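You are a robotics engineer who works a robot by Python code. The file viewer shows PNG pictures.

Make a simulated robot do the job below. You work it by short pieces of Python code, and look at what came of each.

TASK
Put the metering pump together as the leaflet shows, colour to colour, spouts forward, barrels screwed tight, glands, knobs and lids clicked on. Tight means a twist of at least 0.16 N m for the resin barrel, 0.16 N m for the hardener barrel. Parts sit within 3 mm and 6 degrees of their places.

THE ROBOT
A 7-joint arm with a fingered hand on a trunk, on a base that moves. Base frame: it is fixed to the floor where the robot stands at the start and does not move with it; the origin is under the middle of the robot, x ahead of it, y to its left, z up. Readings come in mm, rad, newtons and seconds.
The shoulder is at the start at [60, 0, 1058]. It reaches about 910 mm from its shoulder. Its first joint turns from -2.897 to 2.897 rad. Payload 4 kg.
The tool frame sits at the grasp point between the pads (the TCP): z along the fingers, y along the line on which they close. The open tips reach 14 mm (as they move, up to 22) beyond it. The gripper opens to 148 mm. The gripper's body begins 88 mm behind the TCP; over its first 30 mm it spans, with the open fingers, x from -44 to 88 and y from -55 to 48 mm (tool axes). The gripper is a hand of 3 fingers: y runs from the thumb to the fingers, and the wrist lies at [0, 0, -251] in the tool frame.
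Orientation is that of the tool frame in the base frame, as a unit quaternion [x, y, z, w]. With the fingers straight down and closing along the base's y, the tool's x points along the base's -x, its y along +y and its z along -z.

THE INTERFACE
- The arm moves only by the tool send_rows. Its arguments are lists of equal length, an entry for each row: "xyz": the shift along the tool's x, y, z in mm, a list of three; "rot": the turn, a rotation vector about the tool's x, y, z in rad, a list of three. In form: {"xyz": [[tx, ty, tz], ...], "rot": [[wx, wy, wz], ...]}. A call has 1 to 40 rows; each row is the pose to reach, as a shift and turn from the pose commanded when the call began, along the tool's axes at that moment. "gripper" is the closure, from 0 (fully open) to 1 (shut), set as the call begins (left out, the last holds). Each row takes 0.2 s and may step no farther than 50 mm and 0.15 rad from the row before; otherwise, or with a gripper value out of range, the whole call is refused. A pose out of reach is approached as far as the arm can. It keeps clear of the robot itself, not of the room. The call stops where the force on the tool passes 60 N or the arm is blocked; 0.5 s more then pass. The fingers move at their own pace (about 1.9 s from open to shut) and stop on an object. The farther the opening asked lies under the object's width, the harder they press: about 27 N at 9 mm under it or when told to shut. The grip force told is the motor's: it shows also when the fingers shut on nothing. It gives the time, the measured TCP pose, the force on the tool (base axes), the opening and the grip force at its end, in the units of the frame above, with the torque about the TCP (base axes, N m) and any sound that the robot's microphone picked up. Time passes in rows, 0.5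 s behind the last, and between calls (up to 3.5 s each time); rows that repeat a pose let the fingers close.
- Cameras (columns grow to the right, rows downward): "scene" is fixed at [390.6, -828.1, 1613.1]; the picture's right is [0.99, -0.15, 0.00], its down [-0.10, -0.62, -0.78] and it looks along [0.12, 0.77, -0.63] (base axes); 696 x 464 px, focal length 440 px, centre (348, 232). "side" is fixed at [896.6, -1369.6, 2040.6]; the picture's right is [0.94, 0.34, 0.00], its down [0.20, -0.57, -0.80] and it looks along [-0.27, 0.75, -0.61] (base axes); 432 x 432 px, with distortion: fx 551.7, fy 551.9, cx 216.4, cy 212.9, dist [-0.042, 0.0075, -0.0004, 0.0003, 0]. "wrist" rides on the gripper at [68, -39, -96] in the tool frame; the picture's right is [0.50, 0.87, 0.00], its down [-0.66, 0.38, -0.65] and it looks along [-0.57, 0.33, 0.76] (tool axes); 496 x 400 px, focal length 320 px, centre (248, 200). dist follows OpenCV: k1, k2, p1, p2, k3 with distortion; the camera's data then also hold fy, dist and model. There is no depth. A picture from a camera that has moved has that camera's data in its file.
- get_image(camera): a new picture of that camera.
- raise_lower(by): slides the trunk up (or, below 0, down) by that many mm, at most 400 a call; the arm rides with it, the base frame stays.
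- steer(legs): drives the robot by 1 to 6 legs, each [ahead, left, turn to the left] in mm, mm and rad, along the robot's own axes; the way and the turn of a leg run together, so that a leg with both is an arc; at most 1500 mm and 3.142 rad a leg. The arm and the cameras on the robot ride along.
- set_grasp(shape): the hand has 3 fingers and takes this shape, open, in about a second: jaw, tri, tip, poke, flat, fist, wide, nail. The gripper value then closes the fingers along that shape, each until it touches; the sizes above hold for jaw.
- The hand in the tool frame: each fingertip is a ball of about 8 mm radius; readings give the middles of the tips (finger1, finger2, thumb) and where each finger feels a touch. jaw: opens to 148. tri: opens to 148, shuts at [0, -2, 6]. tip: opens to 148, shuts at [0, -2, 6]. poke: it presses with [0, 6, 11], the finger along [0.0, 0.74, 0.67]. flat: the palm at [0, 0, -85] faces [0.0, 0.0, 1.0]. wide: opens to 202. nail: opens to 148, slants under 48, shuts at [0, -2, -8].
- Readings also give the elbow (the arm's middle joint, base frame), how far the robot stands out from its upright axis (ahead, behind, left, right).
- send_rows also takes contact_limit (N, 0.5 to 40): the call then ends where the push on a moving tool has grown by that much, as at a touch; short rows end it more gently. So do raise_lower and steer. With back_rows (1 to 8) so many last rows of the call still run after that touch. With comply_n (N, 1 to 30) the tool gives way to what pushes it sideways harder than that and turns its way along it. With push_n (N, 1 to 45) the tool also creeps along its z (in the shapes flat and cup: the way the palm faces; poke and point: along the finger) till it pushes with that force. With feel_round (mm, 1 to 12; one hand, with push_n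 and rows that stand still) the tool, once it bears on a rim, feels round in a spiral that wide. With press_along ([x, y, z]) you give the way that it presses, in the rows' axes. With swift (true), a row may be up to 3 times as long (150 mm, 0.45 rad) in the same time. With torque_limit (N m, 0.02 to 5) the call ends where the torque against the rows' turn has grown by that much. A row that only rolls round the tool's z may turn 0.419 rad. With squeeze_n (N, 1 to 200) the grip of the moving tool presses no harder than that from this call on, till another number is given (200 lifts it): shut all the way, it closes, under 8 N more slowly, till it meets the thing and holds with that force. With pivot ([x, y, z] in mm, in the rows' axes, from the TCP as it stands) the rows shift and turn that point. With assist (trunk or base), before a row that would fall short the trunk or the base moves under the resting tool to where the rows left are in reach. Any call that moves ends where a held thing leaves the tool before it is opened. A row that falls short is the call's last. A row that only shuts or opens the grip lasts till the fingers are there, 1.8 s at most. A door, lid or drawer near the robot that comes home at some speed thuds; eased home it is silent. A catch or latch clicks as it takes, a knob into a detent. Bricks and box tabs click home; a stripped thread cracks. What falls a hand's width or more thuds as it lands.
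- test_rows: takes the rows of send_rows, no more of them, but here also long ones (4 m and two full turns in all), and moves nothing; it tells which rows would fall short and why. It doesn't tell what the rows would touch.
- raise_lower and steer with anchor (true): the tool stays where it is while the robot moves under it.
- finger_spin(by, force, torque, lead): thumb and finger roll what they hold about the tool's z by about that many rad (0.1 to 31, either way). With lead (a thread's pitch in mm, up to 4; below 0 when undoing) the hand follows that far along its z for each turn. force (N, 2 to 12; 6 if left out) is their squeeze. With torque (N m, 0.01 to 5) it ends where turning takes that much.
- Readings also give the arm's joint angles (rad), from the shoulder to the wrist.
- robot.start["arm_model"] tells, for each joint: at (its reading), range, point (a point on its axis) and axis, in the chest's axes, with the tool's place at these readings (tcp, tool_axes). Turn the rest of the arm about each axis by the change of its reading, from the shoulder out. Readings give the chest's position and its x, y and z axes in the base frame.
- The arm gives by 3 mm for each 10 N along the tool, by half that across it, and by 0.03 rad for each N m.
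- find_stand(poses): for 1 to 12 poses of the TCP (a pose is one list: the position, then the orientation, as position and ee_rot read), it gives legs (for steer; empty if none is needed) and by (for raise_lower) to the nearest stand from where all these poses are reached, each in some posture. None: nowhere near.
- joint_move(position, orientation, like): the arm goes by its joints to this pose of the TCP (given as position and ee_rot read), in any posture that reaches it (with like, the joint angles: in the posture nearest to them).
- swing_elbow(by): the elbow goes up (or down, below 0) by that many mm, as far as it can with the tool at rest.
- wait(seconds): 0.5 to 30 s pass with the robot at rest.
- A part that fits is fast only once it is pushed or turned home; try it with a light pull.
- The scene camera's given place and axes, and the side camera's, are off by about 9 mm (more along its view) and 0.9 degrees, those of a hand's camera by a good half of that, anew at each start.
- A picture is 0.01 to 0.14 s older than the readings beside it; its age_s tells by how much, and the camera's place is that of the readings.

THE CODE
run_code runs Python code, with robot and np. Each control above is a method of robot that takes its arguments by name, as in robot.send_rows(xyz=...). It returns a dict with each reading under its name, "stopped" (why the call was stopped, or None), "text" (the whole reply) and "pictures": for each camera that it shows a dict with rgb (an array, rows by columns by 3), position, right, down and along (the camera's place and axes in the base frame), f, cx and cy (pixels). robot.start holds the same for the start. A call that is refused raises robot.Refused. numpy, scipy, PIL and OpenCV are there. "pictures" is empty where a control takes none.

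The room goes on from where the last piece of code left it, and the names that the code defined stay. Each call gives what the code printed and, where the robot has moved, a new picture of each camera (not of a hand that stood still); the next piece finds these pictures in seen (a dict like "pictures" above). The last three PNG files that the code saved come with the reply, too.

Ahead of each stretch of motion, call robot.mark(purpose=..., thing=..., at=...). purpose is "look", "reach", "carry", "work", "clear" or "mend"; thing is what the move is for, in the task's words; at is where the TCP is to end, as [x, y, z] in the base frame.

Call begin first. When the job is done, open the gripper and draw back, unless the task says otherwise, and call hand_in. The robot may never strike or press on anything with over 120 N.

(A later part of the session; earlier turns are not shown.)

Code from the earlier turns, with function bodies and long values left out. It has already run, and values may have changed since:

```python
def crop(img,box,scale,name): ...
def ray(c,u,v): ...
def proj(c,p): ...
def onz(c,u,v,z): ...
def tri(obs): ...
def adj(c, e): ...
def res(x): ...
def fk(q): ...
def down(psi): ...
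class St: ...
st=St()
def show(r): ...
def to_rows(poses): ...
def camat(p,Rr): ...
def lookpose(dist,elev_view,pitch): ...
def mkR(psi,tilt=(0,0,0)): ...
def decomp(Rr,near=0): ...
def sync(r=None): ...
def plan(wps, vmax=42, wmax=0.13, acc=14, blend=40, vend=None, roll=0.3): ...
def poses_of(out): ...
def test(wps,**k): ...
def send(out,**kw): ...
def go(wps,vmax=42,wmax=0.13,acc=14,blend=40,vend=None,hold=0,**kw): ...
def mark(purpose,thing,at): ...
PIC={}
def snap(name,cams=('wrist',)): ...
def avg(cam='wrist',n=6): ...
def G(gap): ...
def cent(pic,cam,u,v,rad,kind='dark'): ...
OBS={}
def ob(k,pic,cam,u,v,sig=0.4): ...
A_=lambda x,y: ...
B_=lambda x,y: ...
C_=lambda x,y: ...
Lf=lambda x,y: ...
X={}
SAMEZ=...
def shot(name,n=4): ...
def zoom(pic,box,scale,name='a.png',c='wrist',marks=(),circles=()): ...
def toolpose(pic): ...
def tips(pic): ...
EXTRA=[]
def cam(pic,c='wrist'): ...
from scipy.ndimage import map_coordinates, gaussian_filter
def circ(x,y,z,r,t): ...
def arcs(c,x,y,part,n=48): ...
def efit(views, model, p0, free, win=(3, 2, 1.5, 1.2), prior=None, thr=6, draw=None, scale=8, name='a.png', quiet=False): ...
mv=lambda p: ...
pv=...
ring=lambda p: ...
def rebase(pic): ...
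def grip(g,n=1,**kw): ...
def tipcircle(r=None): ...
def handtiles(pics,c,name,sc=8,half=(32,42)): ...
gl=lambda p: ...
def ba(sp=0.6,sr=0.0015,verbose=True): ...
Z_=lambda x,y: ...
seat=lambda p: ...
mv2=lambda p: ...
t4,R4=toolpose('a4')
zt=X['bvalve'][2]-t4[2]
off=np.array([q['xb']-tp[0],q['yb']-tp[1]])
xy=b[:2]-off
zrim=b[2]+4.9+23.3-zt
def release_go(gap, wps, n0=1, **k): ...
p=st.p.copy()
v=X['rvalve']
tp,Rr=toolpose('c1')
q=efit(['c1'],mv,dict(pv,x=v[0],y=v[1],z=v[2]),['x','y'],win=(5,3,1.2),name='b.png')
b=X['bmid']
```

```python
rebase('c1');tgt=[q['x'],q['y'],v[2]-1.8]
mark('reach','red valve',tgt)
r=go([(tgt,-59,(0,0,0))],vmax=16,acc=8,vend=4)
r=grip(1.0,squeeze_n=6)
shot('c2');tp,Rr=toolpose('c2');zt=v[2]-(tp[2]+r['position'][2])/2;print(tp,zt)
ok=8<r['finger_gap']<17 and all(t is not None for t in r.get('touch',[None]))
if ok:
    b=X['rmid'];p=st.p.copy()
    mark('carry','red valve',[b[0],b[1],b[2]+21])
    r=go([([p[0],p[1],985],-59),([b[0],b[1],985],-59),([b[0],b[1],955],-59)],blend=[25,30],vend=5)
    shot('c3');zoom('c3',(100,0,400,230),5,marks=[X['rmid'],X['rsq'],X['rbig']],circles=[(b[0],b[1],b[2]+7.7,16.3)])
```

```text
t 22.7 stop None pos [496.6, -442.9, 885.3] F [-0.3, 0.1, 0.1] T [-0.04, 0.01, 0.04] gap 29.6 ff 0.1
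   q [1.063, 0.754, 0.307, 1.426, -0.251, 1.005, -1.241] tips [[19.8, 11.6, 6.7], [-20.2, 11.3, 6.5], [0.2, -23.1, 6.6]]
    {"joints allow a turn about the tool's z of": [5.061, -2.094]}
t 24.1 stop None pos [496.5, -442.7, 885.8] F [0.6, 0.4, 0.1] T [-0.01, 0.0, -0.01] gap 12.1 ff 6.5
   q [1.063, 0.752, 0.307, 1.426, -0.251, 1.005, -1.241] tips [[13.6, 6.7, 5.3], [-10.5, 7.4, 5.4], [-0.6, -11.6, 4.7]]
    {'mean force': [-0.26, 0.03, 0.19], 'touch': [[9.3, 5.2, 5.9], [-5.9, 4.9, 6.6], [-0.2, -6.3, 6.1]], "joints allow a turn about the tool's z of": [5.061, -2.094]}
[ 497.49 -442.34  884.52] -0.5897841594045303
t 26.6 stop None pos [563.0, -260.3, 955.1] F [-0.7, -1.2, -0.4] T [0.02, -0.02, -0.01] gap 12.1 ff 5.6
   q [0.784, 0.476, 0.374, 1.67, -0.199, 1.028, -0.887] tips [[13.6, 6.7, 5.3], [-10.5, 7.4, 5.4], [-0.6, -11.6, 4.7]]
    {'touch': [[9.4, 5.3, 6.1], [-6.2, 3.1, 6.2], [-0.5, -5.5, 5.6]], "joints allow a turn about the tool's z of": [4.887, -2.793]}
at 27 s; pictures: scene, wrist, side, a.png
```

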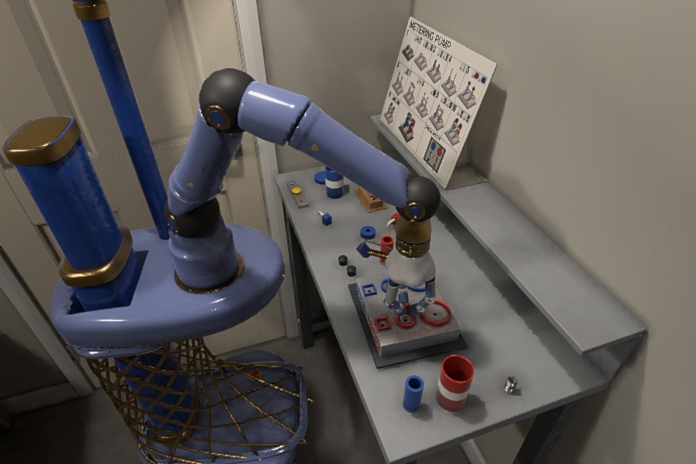

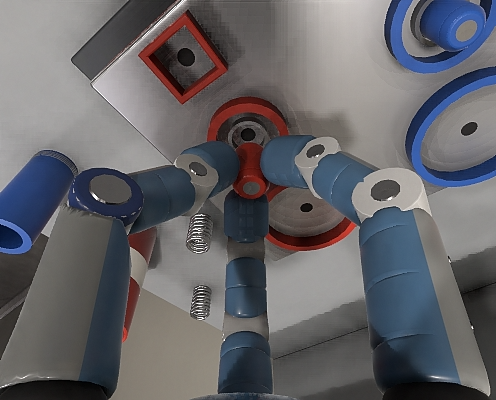

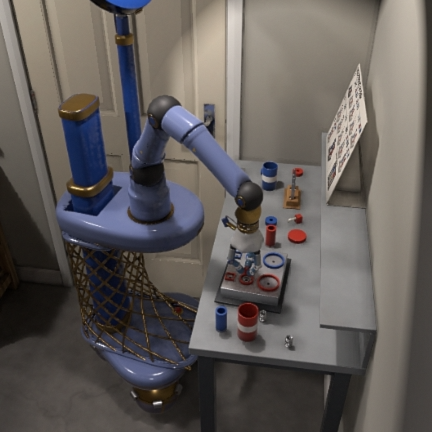

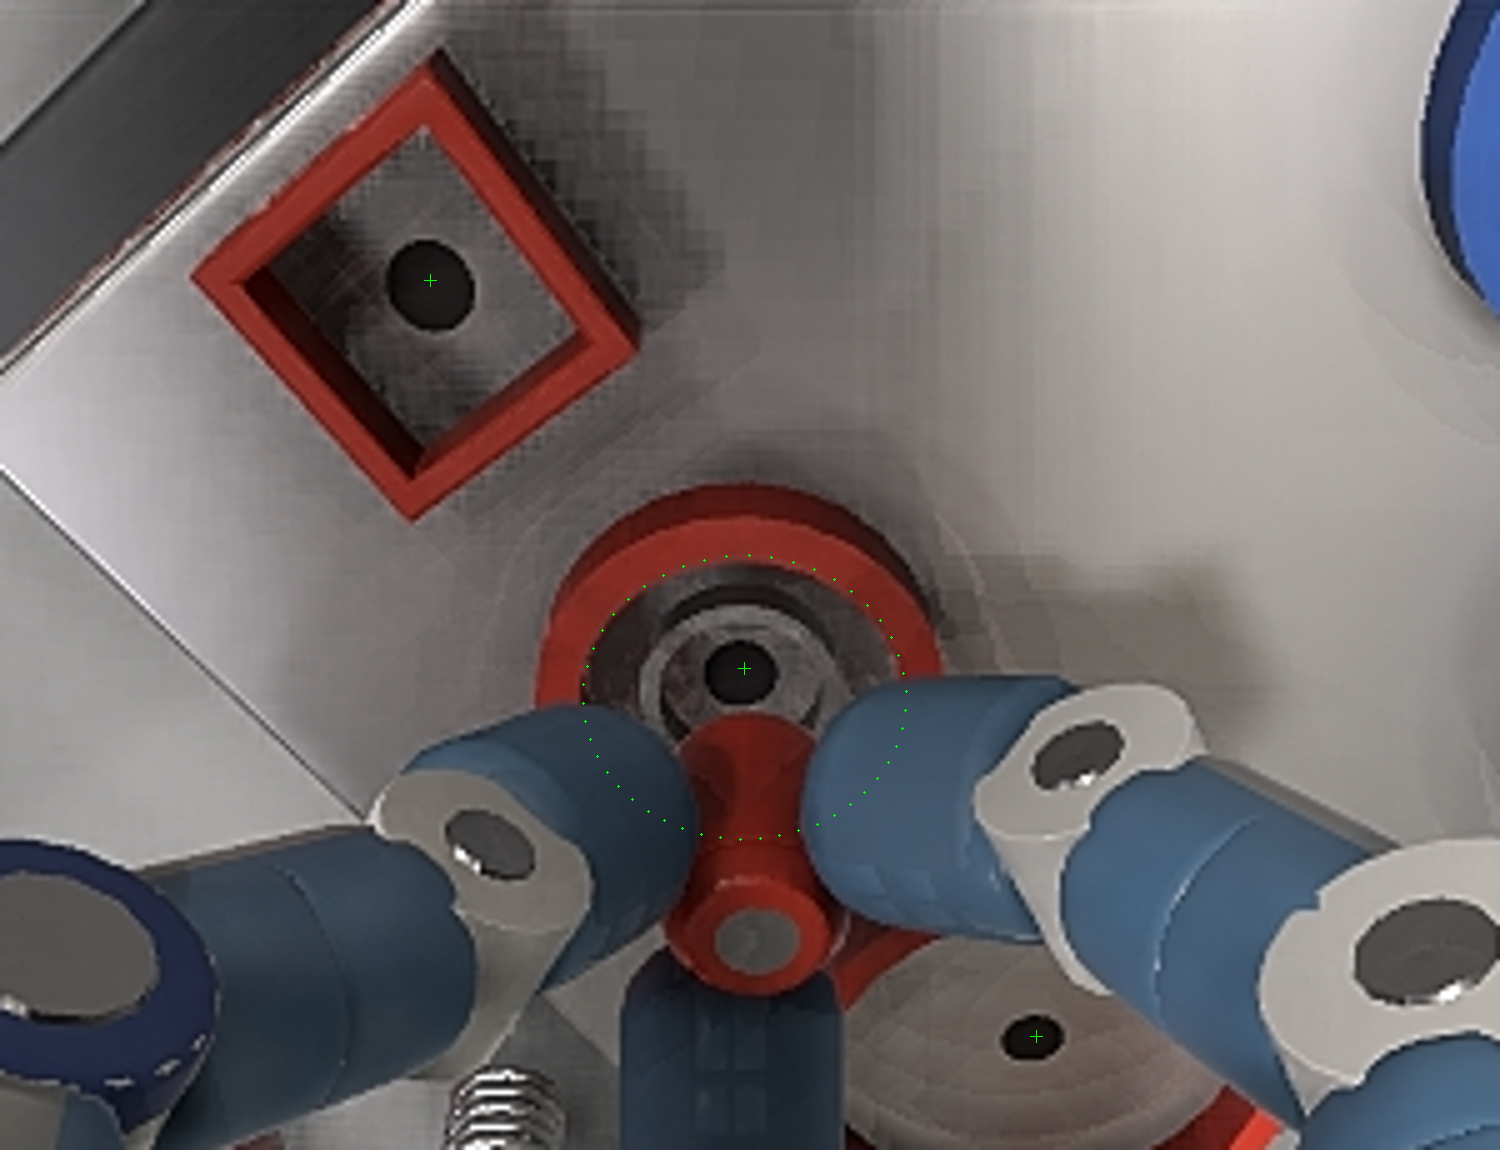

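```python
Z_=lambda x,y:(100+x/5,y/5)
for k,uv,rd in (('rsq',Z_(430,285),12),('rmid',Z_(740,673),9),('rbig',Z_(1032,1038),9),('bbig',(469,129),10)):
    ob(k,'c3','wrist',*cent('c3','wrist',*uv,rd),0.2)
for k,uv,rd in (('bsq',(178,66),13),('bbig',(303,237),9),('rbig',(174.5,287),7)):
    ob(k,'b2','wrist',*cent('b2','wrist',*uv,rd),0.2)
ob('rvalve','c1','wrist',*proj(cam('c1'),[q['x'],q['y'],q['z']]),0.25)
bar=lambda p:[(p['x'],p['y'],p['z'],p['ri'],'all'),(p['x'],p['y'],p['z'],p['r'],(100,260))]
x,y,z=X['bbarrel'];qb=efit(['c1'],bar,dict(x=x,y=y,z=z,ri=10.5,r=15.7),['x','y','ri','r'],win=(4,2,1.2),name='c.png');ob('bbarrel','c1','wrist',*proj(cam('c1'),[qb['x'],qb['y'],z]),0.3)
EXTRA[:]=[lambda Z:[(Z['bmid'][2]+7.7-916.3)/0.7]]
ba(verbose=False)
for k in('bsq','bmid','bbig','rsq','rmid','rbig','rvalve','bbarrel','rbarrel'): print(k,X[k])
t2=(toolpose('c2')[0]+PIC['c2']['r']['position'])/2;zt=X['rvalve'][2]-t2[2];print('zt',zt)
for pic in('c2','c3'):
    tp,Rr=toolpose(pic)
    q=efit([pic],mv2,dict(pv,x=tp[0],y=tp[1],xb=tp[0],yb=tp[1],z=tp[2]+zt),['x','y','xb','yb'],win=(7,4,2,1.2),name='b.png')
    off=np.array([q['xb']-tp[0],q['yb']-tp[1]]);print('top',q['x']-tp[0],q['y']-tp[1],'foot',off,tp)
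```

```text
{'x': 543.29, 'y': -414.15, 'ri': 10.86, 'r': 15.59} n 71 med 0.11
cost 45.90266252834797 219 [[[-5.3, 2.5], [-0.9, -1.8], [6.1, 3.6], [-0.0, -1.9]], ('scene', [-0.3, -0.1]), ('scene', [-0.5, -1.0]), ('scene', [0.1, -1.1]), ('side', [-0.2, -0.1]), ('side', [-0.9, -1.0]), 0.0, -0.4, -0.0, 0.1, -0.2, -0.1, 0.7, -0.1]
scene [ -5.84  -0.29   7.39  -0.75 -29.68  -8.76] [2.   3.04 1.88 2.83 2.17 1.76]
side [ -1.62   0.75  10.37  -3.6  -16.83  -6.46] [4.2  4.73 5.76 2.66 2.54 2.18]
wrist [ 0.15  0.92 -8.84  0.34  5.34 -3.92] [0.32 0.52 0.6  1.36 1.41 1.18]
bsq [ 506.43 -170.45  908.92]
bmid [ 554.09 -164.55  908.88]
bbig [ 617.54 -156.94  908.87]
rsq [ 517.74 -265.78  908.95]
rmid [ 565.42 -259.66  908.9 ]
rbig [ 628.84 -251.97  908.9 ]
rvalve [ 498.69 -441.69  884.13]
bbarrel [ 544.02 -414.09  930.2 ]
rbarrel [572.37 -30.89 930.21]
zt -1.0351805769375915
{'x': 496.46, 'y': -441.62, 'xb': 498.55, 'yb': -440.84} n 39 med 0.22
top -1.0313947062839475 0.7120410137888484 foot [1.06 1.5 ] [ 497.49 -442.34  884.52]
{'x': 565.86, 'y': -258.26, 'xb': 563.86, 'yb': -259.4} n 62 med 0.27
top 1.8223248065959297 1.564315774255192 foot [-0.18  0.42] [ 564.04 -259.82  955.2 ]
at 27 s; pictures: c.png, b.png
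```

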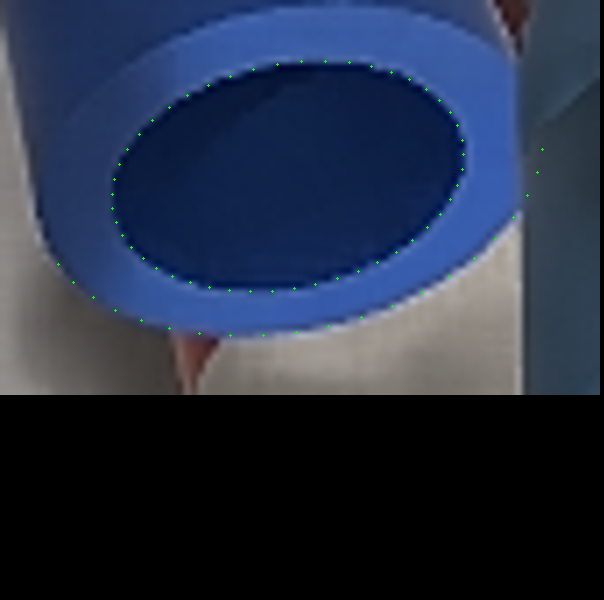

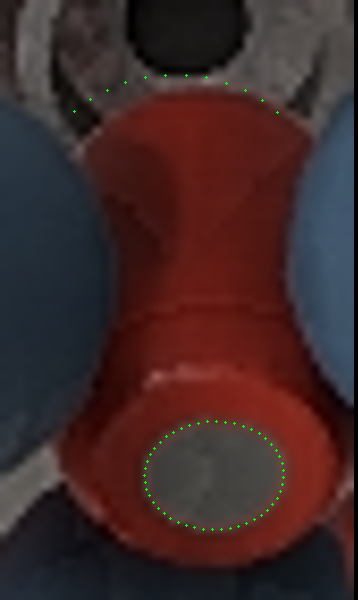

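```python
def coarse(views,model,p0,kx=('x',),ky=('y',),rng=4,step=0.4):
    views=[(v,'wrist') if isinstance(v,str) else v for v in views];g=np.arange(-rng,rng+.01,step);Sc=np.zeros((len(g),len(g)))
    for a,b in views:
        im=gaussian_filter(PIC[a][b]['rgb'].astype(float),(0.6,0.6,0));gy,gx=np.gradient(im,axis=(0,1));c=cam(a,b)
        for i,dx in enumerate(g):
            for j,dy in enumerate(g):
                q=dict(p0);q.update({k:p0[k]+dx for k in kx});q.update({k:p0[k]+dy for k in ky})
                for m in model(q):
                    if len(m)>5 and a not in m[5]: continue
                    t=arcs(c,m[0],m[1],m[4]);U=proj(c,circ(*m[:4],t));T=proj(c,circ(*m[:4],t+1e-3))-U;N=np.c_[T[:,1],-T[:,0]];N/=np.linalg.norm(N,axis=1)[:,None]
                    I=np.clip(U.astype(int),0,[im.shape[1]-1,im.shape[0]-1]);d=gx[I[:,1],I[:,0]]*N[:,:1]+gy[I[:,1],I[:,0]]*N[:,1:]
                    Sc[i,j]+=np.sqrt(np.linalg.norm(d,axis=1)).sum()
    i,j=np.unravel_index(Sc.argmax(),Sc.shape);q=dict(p0);q.update({k:p0[k]+g[i] for k in kx});q.update({k:p0[k]+g[j] for k in ky});return q
q=efit(['c3'],mv2,dict(q,xb=tp[0]+1.3,yb=tp[1]+1.2),['x','y','xb','yb'],win=(1.5,1.2),name='b.png')
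off=np.array([q['xb']-tp[0],q['yb']-tp[1]]);print('top',q['x']-tp[0],q['y']-tp[1],'foot',off,tp)
```

```text
{'x': 565.86, 'y': -258.26, 'xb': 565.27, 'yb': -258.54} n 63 med 0.25
top 1.8231350148714682 1.5648942732983073 foot [1.23 1.28] [ 564.04 -259.82  955.2 ]
at 27 s; pictures: b.png
```

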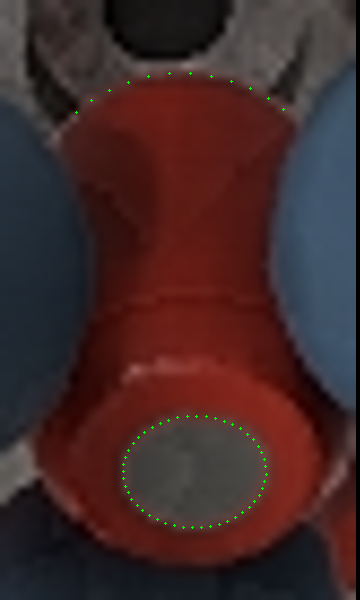

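```python
b=X['rmid'];rebase('c3');xy=b[:2]-np.array([0.95,1.45]);zrim=b[2]+4.9+23.3+0.6;print(xy,zrim)
r=go([([*xy,zrim+7],-59,(0,0,0)),([*xy,zrim-7],-59)],vmax=5,acc=3,vend=1.5,blend=2,contact_limit=3)
shot('c4');tp,Rr=toolpose('c4');print(tp)
zoom('c4',(170,100,330,230),7,marks=[X['rmid']])
```

```text
[ 564.47 -261.11] 937.6984716175035
t 28.3 stop None pos [565.8, -262.1, 930.7] F [-0.1, 0.3, 0.9] T [-0.02, -0.04, -0.02] gap 12.1 ff 5.9
   q [0.775, 0.513, 0.361, 1.693, -0.213, 0.97, -0.878] tips [[12.8, 7.7, 5.6], [-10.7, 5.7, 6.0], [0.3, -11.8, 5.7]]
    {'touch': [[8.5, 5.2, 5.5], [-5.8, 3.7, 5.8], [0.2, -6.9, 6.1]], "joints allow a turn about the tool's z of": [4.887, -2.793]}
[ 565.62 -262.29  931.49]
at 28 s; pictures: scene, wrist, side, a.png
```

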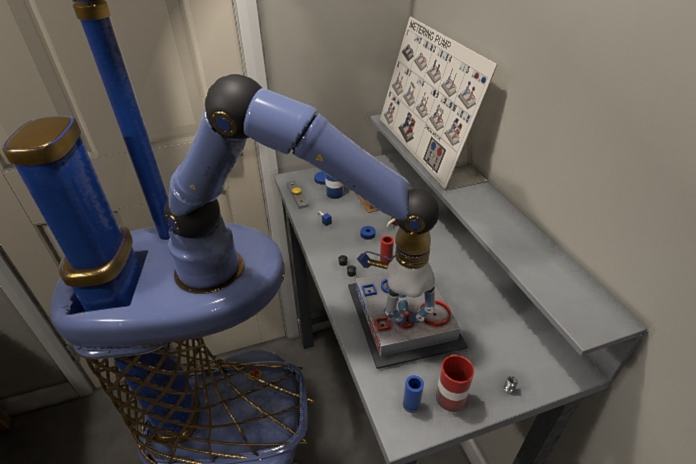

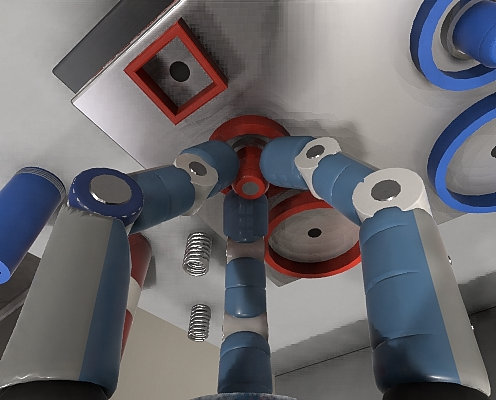

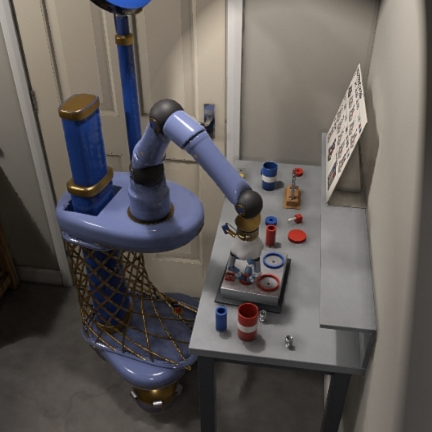

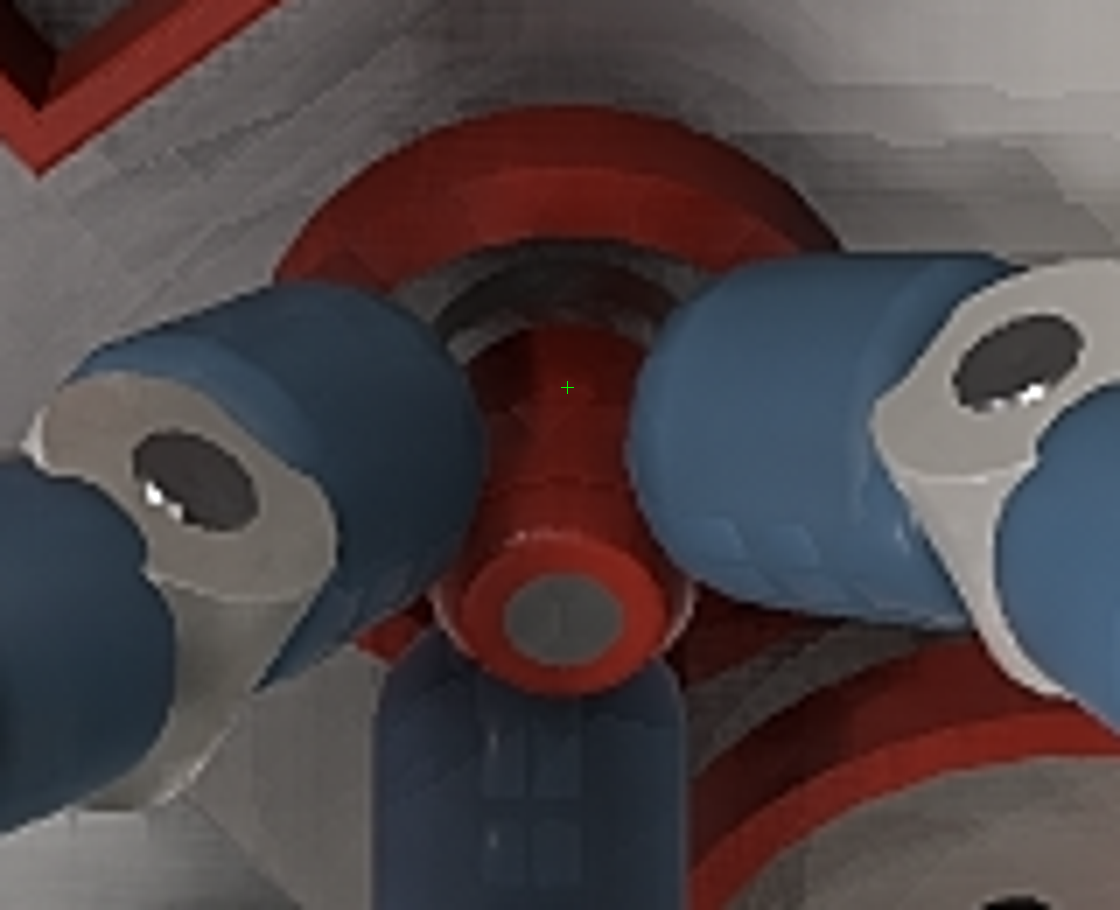

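```python
sync();p=st.p.copy();v=X['bbarrel']
mark('clear','red valve',[p[0],p[1],975])
r=grip(G(30))
mark('reach','blue barrel',[v[0],v[1],v[2]-6])
r=go([([p[0],p[1],990],-55,(0,0,0)),([v[0],v[1],995],25),([v[0],v[1],v[2]+35],25)],blend=[30,20],vend=5,gripper=G(48),wmax=0.145)
shot('d1');tp,Rr=toolpose('d1');print(tp,decomp(Rr))
barrel=lambda p:[(p['x'],p['y'],p['z'],p['ri'],'all'),(p['x'],p['y'],p['z'],p['r'],'all'),(p['x'],p['y'],p['z']-p['h'],p['rb'],(-60,60))]
pb=dict(x=v[0],y=v[1],z=v[2],ri=10.86,r=15.6,rb=15.6,h=69.5)
q=coarse(['d1'],lambda p:barrel(p)[:2],pb)
q=efit(['d1'],barrel,q,['x','y','ri','r','h'],win=(2,1.5,1.2),name='b.png')
zoom('d1',(130,30,370,230),6)
```

```text
t 29.5 stop None pos [565.5, -261.9, 930.5] F [-0.4, -0.4, 0.2] T [0.03, 0.03, 0.0] gap 30.0 ff 0.0
   q [0.775, 0.513, 0.361, 1.695, -0.213, 0.97, -0.878] tips [[20.2, 11.1, 5.3], [-20.1, 10.5, 6.2], [0.2, -22.0, 5.6]]
    {'mean force': [0.09, 0.03, 0.71], "joints allow a turn about the tool's z of": [4.887, -2.793]}
t 32.9 stop None pos [542.2, -414.4, 964.6] F [-0.2, -0.4, 0.0] T [0.0, -0.04, -0.01] gap 48.0 ff 0.0
   q [1.124, 0.749, 0.614, 1.264, -0.421, 1.269, -2.515] tips [[27.1, 16.1, 5.7], [-27.6, 16.3, 6.3], [0.1, -31.6, 5.8]]
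    {"joints allow a turn about the tool's z of": [6.109, -0.698]}
[ 544.05 -413.37  964.68] (np.float64(24.774887630257968), array([0.01, 0.01, 0.  ]))
{'x': 545.55, 'y': -413.89, 'ri': 10.98, 'r': 15.81, 'h': 70.18} n 113 med 0.12
at 33 s; pictures: scene, wrist, side, b.png, a.png
```

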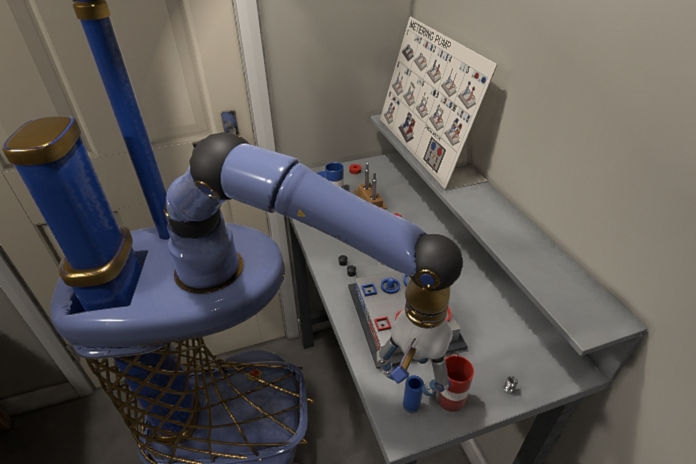

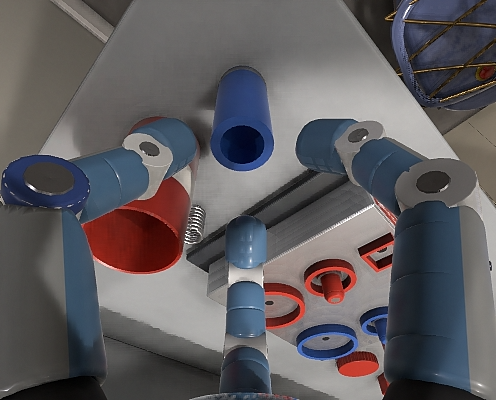

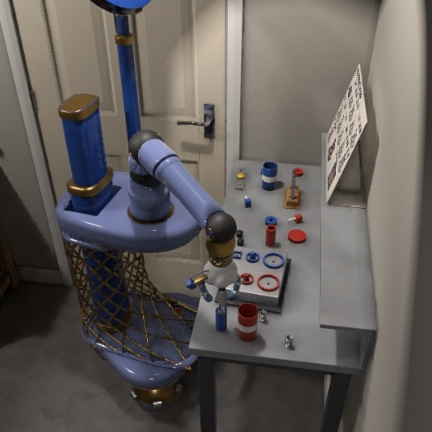

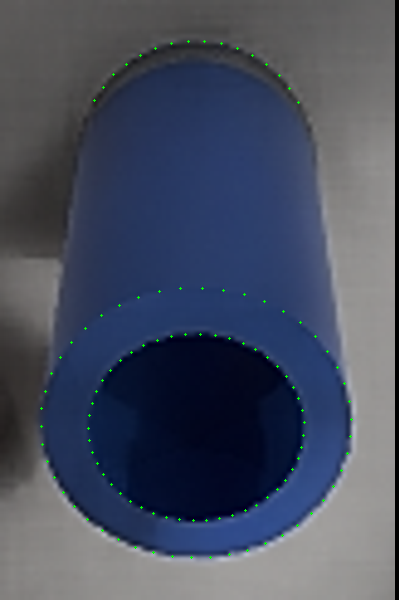

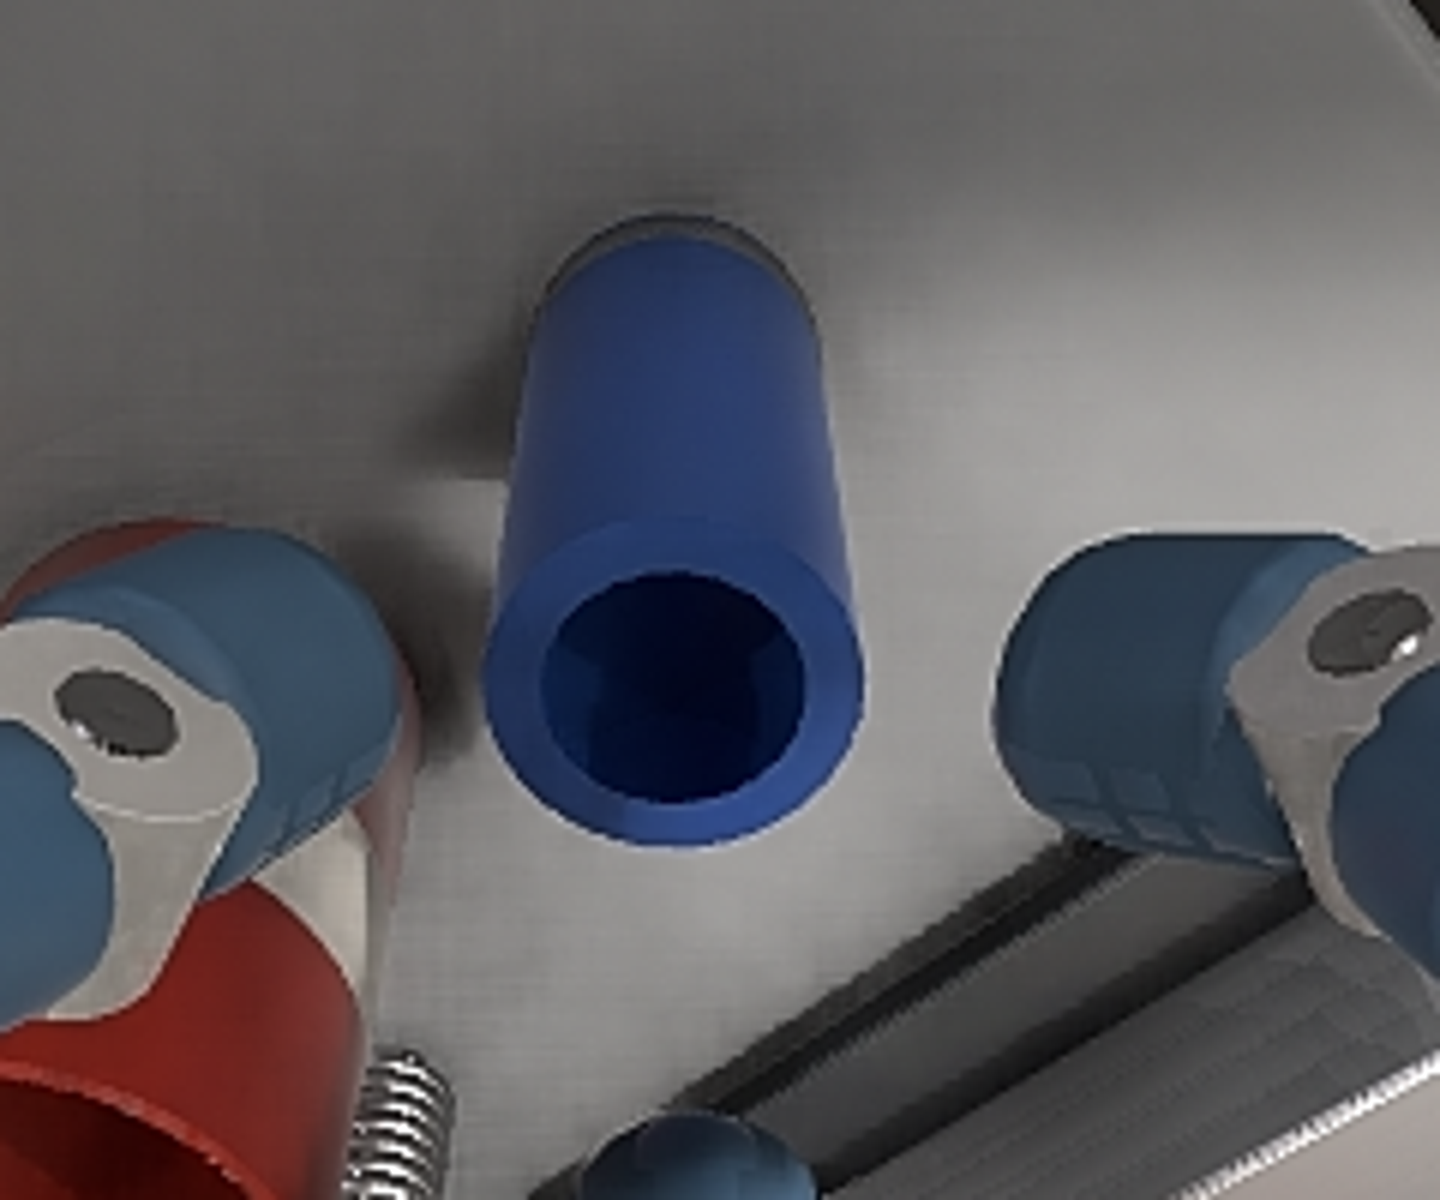

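```python
pb.update(q);rebase('d1');tgt=[q['x'],q['y'],q['z']-6]
r=go([(tgt,25,(0,0,0))],vmax=16,acc=8,vend=4,gripper=G(42))
r=grip(1.0,squeeze_n=14)
shot('d2');tp,Rr=toolpose('d2');t2=(tp+r['position'])/2;zt=pb['z']-t2[2];print(tp,zt,decomp(Rr)[1]*1000)
barrel2=lambda p:[(p['x'],p['y'],p['z'],p['ri'],'all'),(p['x'],p['y'],p['z'],p['r'],(90,270)),(p['xb'],p['yb'],p['z']-p['h'],p['rb'],(-55,55))]
def held_barrel(pic,zt,name='b.png'):
    tp,Rr=toolpose(pic);q=dict(pb,x=tp[0],y=tp[1],z=tp[2]+zt)
    q=coarse([pic],lambda p:barrel2(dict(p,xb=0,yb=0))[:2],q,rng=3);q.update(xb=q['x'],yb=q['y'])
    q=efit([pic],barrel2,q,['x','y','xb','yb'],win=(2,1.5,1.2),name=name)
    top=np.array([q['x'],q['y'],q['z']]);foot=np.array([q['xb'],q['yb'],q['z']-q['h']])
    print('top',top-tp,'foot',foot-tp,'tool',Rr.inv().apply(top-tp),Rr.inv().apply(foot-tp));return top,foot
held_barrel('d2',zt,'c.png')
ok=26<r['finger_gap']<33 and all(t is not None for t in r.get('touch',[None]))
if ok:
    b=X['bmid'];p=st.p.copy();zh=b[2]+70.2-zt
    mark('carry','blue barrel',[b[0],b[1],zh+4])
    r=go([([p[0],p[1],zh+55],25),([b[0],b[1],zh+55],65),([b[0],b[1],zh+30],65)],blend=[25,22],vend=5)
    shot('d3');top,foot=held_barrel('d3',zt);zoom('d3',(130,10,370,250),5,marks=[X['bmid'],X['bsq'],X['bbig']],circles=[(b[0],b[1],b[2]+7.7,16.3)])
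```

```text
t 34.4 stop None pos [545.3, -414.2, 924.3] F [0.2, -0.2, -0.3] T [-0.05, -0.01, -0.01] gap 40.3 ff 0.1
   q [1.138, 0.792, 0.623, 1.337, -0.469, 1.155, -2.477] tips [[24.2, 14.7, 6.6], [-25.1, 14.9, 5.9], [0.4, -28.9, 5.3]]
    {"joints allow a turn about the tool's z of": [6.283, -0.698]}
t 35.5 stop None pos [545.3, -414.2, 924.0] F [0.3, -0.2, -0.5] T [0.01, 0.01, -0.04] gap 25.5 ff 9.5
   q [1.138, 0.792, 0.623, 1.337, -0.469, 1.155, -2.477] tips [[19.2, 11.3, 5.7], [-18.6, 10.8, 5.6], [-0.2, -19.5, 6.2]]
    {'mean force': [0.24, -0.2, 0.35], 'touch': [[13.5, 7.8, 6.0], [-12.6, 8.0, 6.5], [-0.1, -15.0, 5.7]], "joints allow a turn about the tool's z of": [6.283, -0.698]}
[ 545.89 -414.03  924.16] 6.123835365718605 [-2.48 -4.78 -0.  ]
{'x': 545.33, 'y': -413.03, 'xb': 545.64, 'yb': -413.41} n 78 med 0.16
top [-0.56  1.    6.12] foot [ -0.25   0.62 -64.06] tool [ 0.07  1.11 -6.13] [ 0.18  0.93 64.05]
at 35 s; pictures: scene, wrist, side, c.png
```

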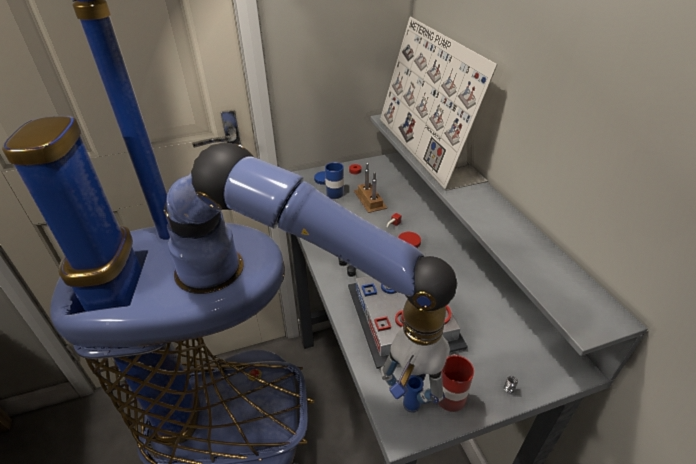

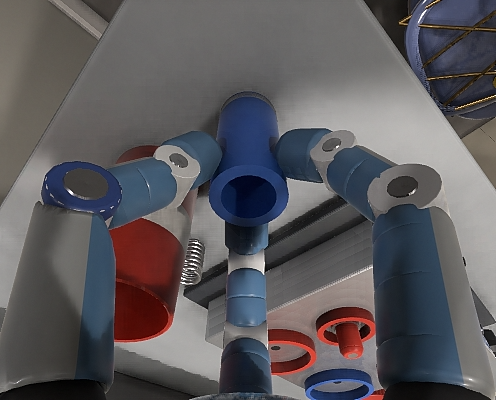

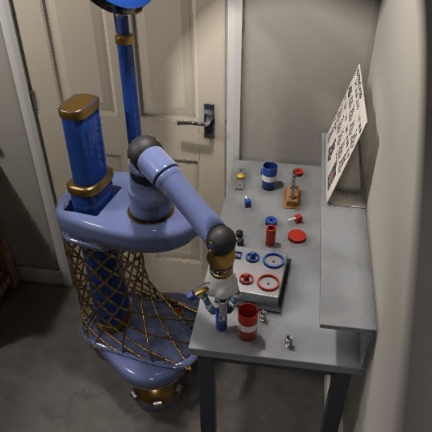

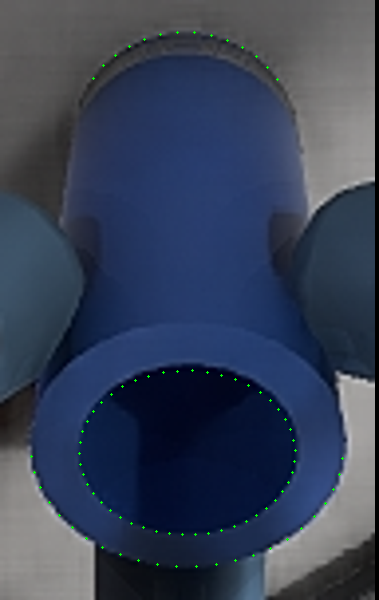

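```python
b=X['bmid'];p=st.p.copy();zh=b[2]+70.2-zt
mark('carry','blue barrel',[b[0],b[1],zh+4])
r=go([([p[0],p[1],zh+58],25),([b[0],b[1],zh+58],65),([b[0],b[1],zh+30],65)],blend=[25,22],vend=5)
shot('d3');top,foot=held_barrel('d3',zt);zoom('d3',(130,10,370,250),5,marks=[X['bmid'],X['bsq'],X['bbig']],circles=[(b[0],b[1],b[2]+7.7,16.3)])
print(toolpose('d3')[0],decomp(toolpose('d3')[1],65)[1]*1000)
```

```text
t 38.2 stop None pos [553.1, -167.1, 1001.8] F [0.4, 0.2, 0.0] T [0.03, -0.02, -0.02] gap 25.1 ff 14.2
   q [1.07, 0.4, 0.942, 1.794, -0.36, 1.126, -2.716] tips [[19.2, 11.3, 5.7], [-17.2, 12.0, 5.4], [-0.2, -19.5, 6.2]]
    {'touch': [[13.7, 8.2, 5.6], [-13.0, 8.2, 5.7], [0.3, -14.5, 4.9]], "joints allow a turn about the tool's z of": [6.109, -0.873]}
{'x': 553.29, 'y': -164.18, 'xb': 553.33, 'yb': -164.78} n 84 med 0.23
top [-1.05  0.67  6.12] foot [ -1.01   0.08 -64.06] tool [-0.17  1.19 -6.13] [ 0.32  1.36 64.05]
[ 554.34 -164.86 1002.51] [-3.23 -5.63 -0.  ]
at 38 s; pictures: scene, wrist, side, b.png, a.png
```

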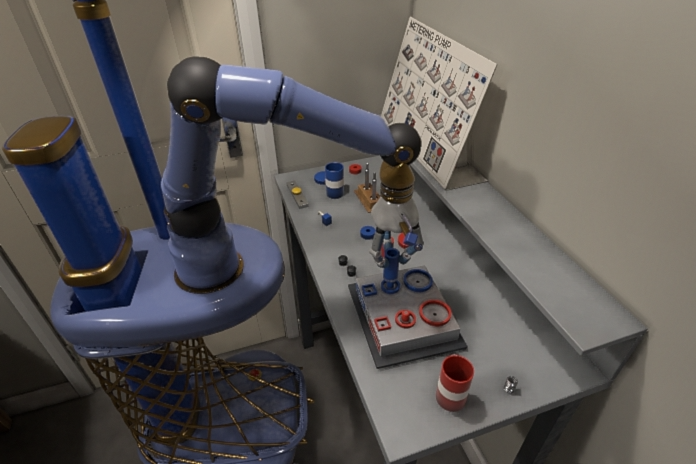

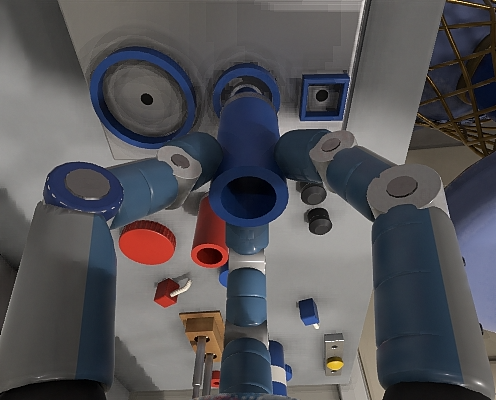

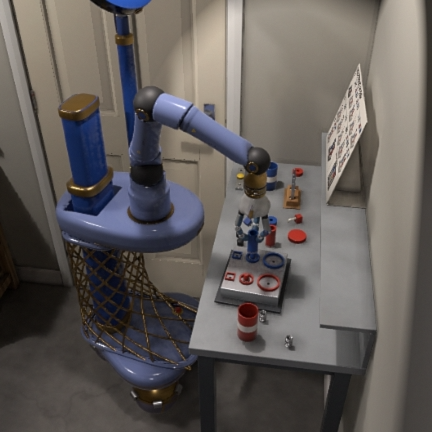

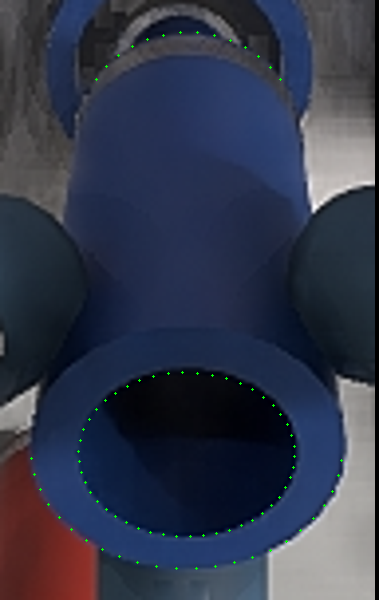

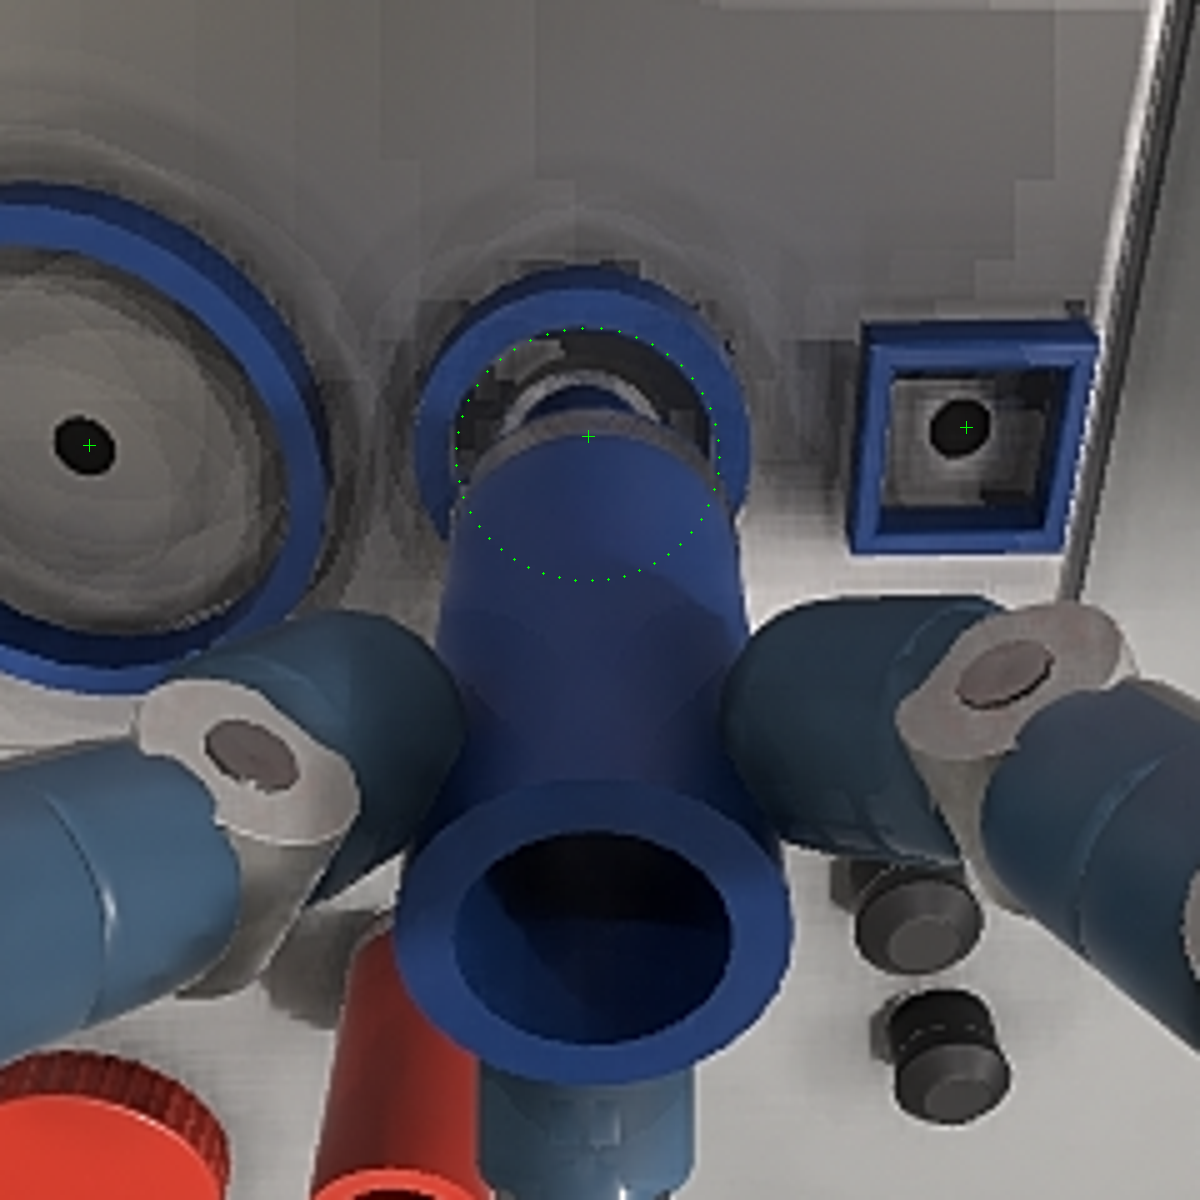

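```python
Z_=lambda x,y:(130+x/5,10+y/5)
for k,uv,rd in (('bsq',Z_(960,428),8),('bbig',Z_(85,446),8)): ob(k,'d3','wrist',*cent('d3','wrist',*uv,rd),0.2)
ob('knob2','d3','wrist',*Z_(921,939),0.4);ob('knob1','d3','wrist',*Z_(953,1089),0.4)
ob('bbarrel','d1','wrist',*proj(cam('d1'),[pb['x'],pb['y'],pb['z']]),0.25)
x,y,z=X['rbarrel'];q=efit(['d3'],bar,dict(x=x,y=y,z=z,ri=11,r=15.8),['x','y'],win=(3,2,1.2),draw=False);ob('rbarrel','d3','wrist',*proj(cam('d3'),[q['x'],q['y'],z]),0.3)
ob('yellow','d3','wrist',*cent('d3','wrist',335,365,9,'yellow'),0.8)
for k in('knob1','knob2'):
    for kk in(('start','scene'),('start','side'),('start','wrist')):
        u,v_,_=OBS[k][kk];OBS[k][kk]=(u,v_,1.5)
SAMEZ.append(['knob1','knob2'])
ba(verbose=False)
for k in('bsq','bmid','bbig','rsq','rmid','rbig','bbarrel','rbarrel','knob1','knob2','yellow'): print(k,X[k])
b=X['bmid'];zt=X['bbarrel'][2]-t2[2]
ringv=lambda p:[(p['x'],p['y'],p['z']+p['h'],p['ri'],(-80,80)),(p['x'],p['y'],p['z']+p['h'],p['ro'],(-110,110)),(p['x'],p['y'],p['z'],p['ro'],(-40,40))]
pr=dict(x=b[0],y=b[1],z=b[2],h=7.7,ri=16.3,ro=20.8)
qr=efit(['d3'],ringv,pr,['x','y'],win=(2,1.2),name='a.png')
top,foot=held_barrel('d3',zt)
print(np.array([qr['x'],qr['y']])-foot[:2])
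```

```text
{'x': 573.6, 'y': -30.26} n 71 med 0.12
cost 53.43864300290686 240 [[[-5.2, 2.0], [-0.9, -2.1], [6.0, 3.1], [-0.1, -2.0]], ('scene', [-0.4, -0.2]), ('scene', [-0.6, -1.0]), ('scene', [0.1, -1.2]), ('side', [-0.3, -0.1]), ('side', [-0.9, -1.0]), 0.0, -0.5, -0.1, 0.1, -0.2, -0.1, 0.7, -0.2]
scene [ -5.73  -0.52   7.22  -1.06 -29.63  -9.28] [1.95 3.   1.86 2.79 2.09 1.63]
side [ -1.68   0.77  10.91  -3.73 -16.7   -6.94] [4.02 4.71 5.67 2.64 2.42 2.08]
wrist [ 0.18  1.11 -8.63  0.67  5.22 -4.38] [0.29 0.46 0.54 1.28 1.31 1.13]
bsq [ 506.64 -170.62  908.89]
bmid [ 554.28 -164.69  908.85]
bbig [ 617.69 -157.06  908.83]
rsq [ 517.98 -265.9   908.93]
rmid [ 565.65 -259.76  908.87]
rbig [ 629.03 -252.05  908.88]
bbarrel [ 544.6  -414.2   930.09]
rbarrel [572.84 -30.95 930.11]
knob1 [465.81 -23.82 878.38]
knob2 [481.47 -62.17 878.38]
yellow [363.03 290.25 880.65]
{'x': 554.33, 'y': -164.86} n 59 med 0.12
{'x': 552.8, 'y': -164.3, 'xb': 552.86, 'yb': -164.96} n 84 med 0.26
top [-1.07  0.96  6.01] foot [ -1.02   0.3  -64.17] tool [-0.42  1.34 -6.02] [ 0.09  1.47 64.16]
[1.47 0.1 ]
at 38 s; pictures: a.png, b.png
```

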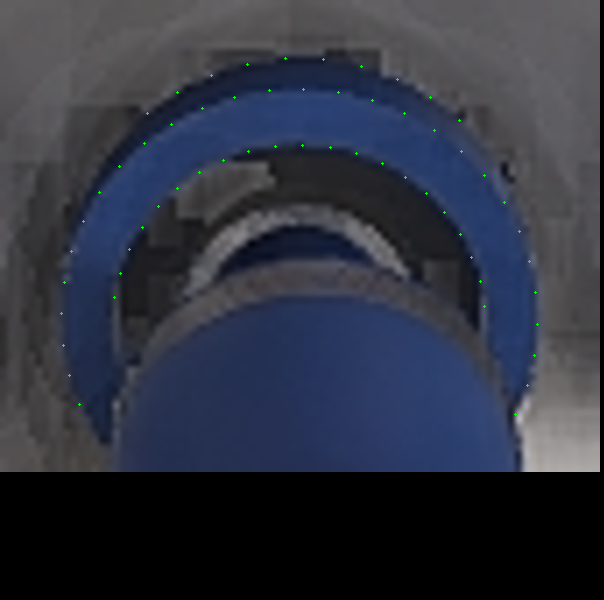

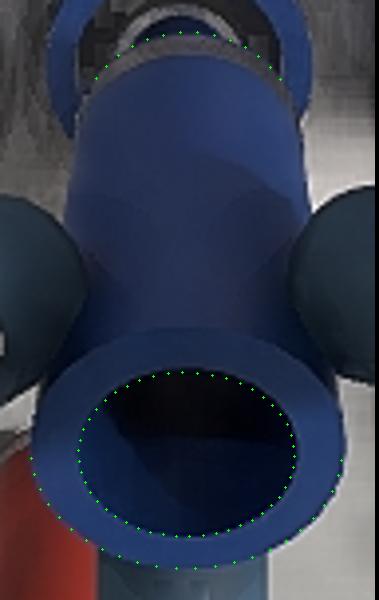

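```python
rebase('d3');tp,Rr=toolpose('d3');ft=Rr.inv().apply(foot-tp)
def at(P_,f,psi,tilt=(0,0,0)): return (np.array(P_,float)-mkR(psi,tilt).apply(f),psi,tilt)
sx,sy,sz=qr['x'],qr['y'],b[2]
r=go([at([sx,sy,sz+20],ft,65),at([sx,sy,sz-1.5],ft,65)],vmax=5,acc=3,vend=2,blend=3,contact_limit=4)
shot('d4');tp,Rr=toolpose('d4');print(tp,'foot z over floor',(tp[2]+r['position'][2])/2-ft[2]-sz)
qr4=efit(['d4'],lambda p:[(p['x'],p['y'],p['z']+p['h'],p['ro'],(-70,70)),(p['x'],p['y'],p['z'],p['ro'],(-40,40))],pr,['x','y'],win=(3,2,1.2),draw=False)
top,foot=held_barrel('d4',zt);print(top[:2]-[qr4['x'],qr4['y']])
zoom('d4',(180,60,320,240),7)
```

```text
t 40.2 stop stopped in row 8: the force on the tool changed by as much as was asked; the commanded pose now lies on the row's line, as far along as the tool got pos [554.3, -165.8, 979.0] F [0.1, 0.3, 0.2] T [-0.01, -0.01, 0.02] gap 25.2 ff 14.3
   q [1.045, 0.433, 0.918, 1.827, -0.393, 1.068, -2.688] tips [[17.6, 10.6, 5.7], [-17.5, 10.6, 5.0], [-0.2, -19.5, 6.2]]
    {'touch': [[13.6, 7.4, 5.5], [-12.9, 7.8, 5.1], [0.6, -14.5, 5.4]], "joints allow a turn about the tool's z of": [6.109, -0.873], 'stopped in row 8': "the force on the tool changed by as much as was asked; the commanded pose now lies on the row's line, as far along as the tool got"}
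[ 554.18 -166.06  978.87] foot z over floor 5.922671481062821
{'x': 553.47, 'y': -165.27} n 27 med 0.12
{'x': 553.19, 'y': -164.66, 'xb': 552.6, 'yb': -165.62} n 79 med 0.23
top [-0.99  1.41  6.01] foot [ -1.57   0.44 -64.17] tool [-0.86  1.46 -6.02] [ 0.3   1.91 64.16]
[-0.29  0.62]
at 40 s; pictures: scene, wrist, side, b.png, a.png
```

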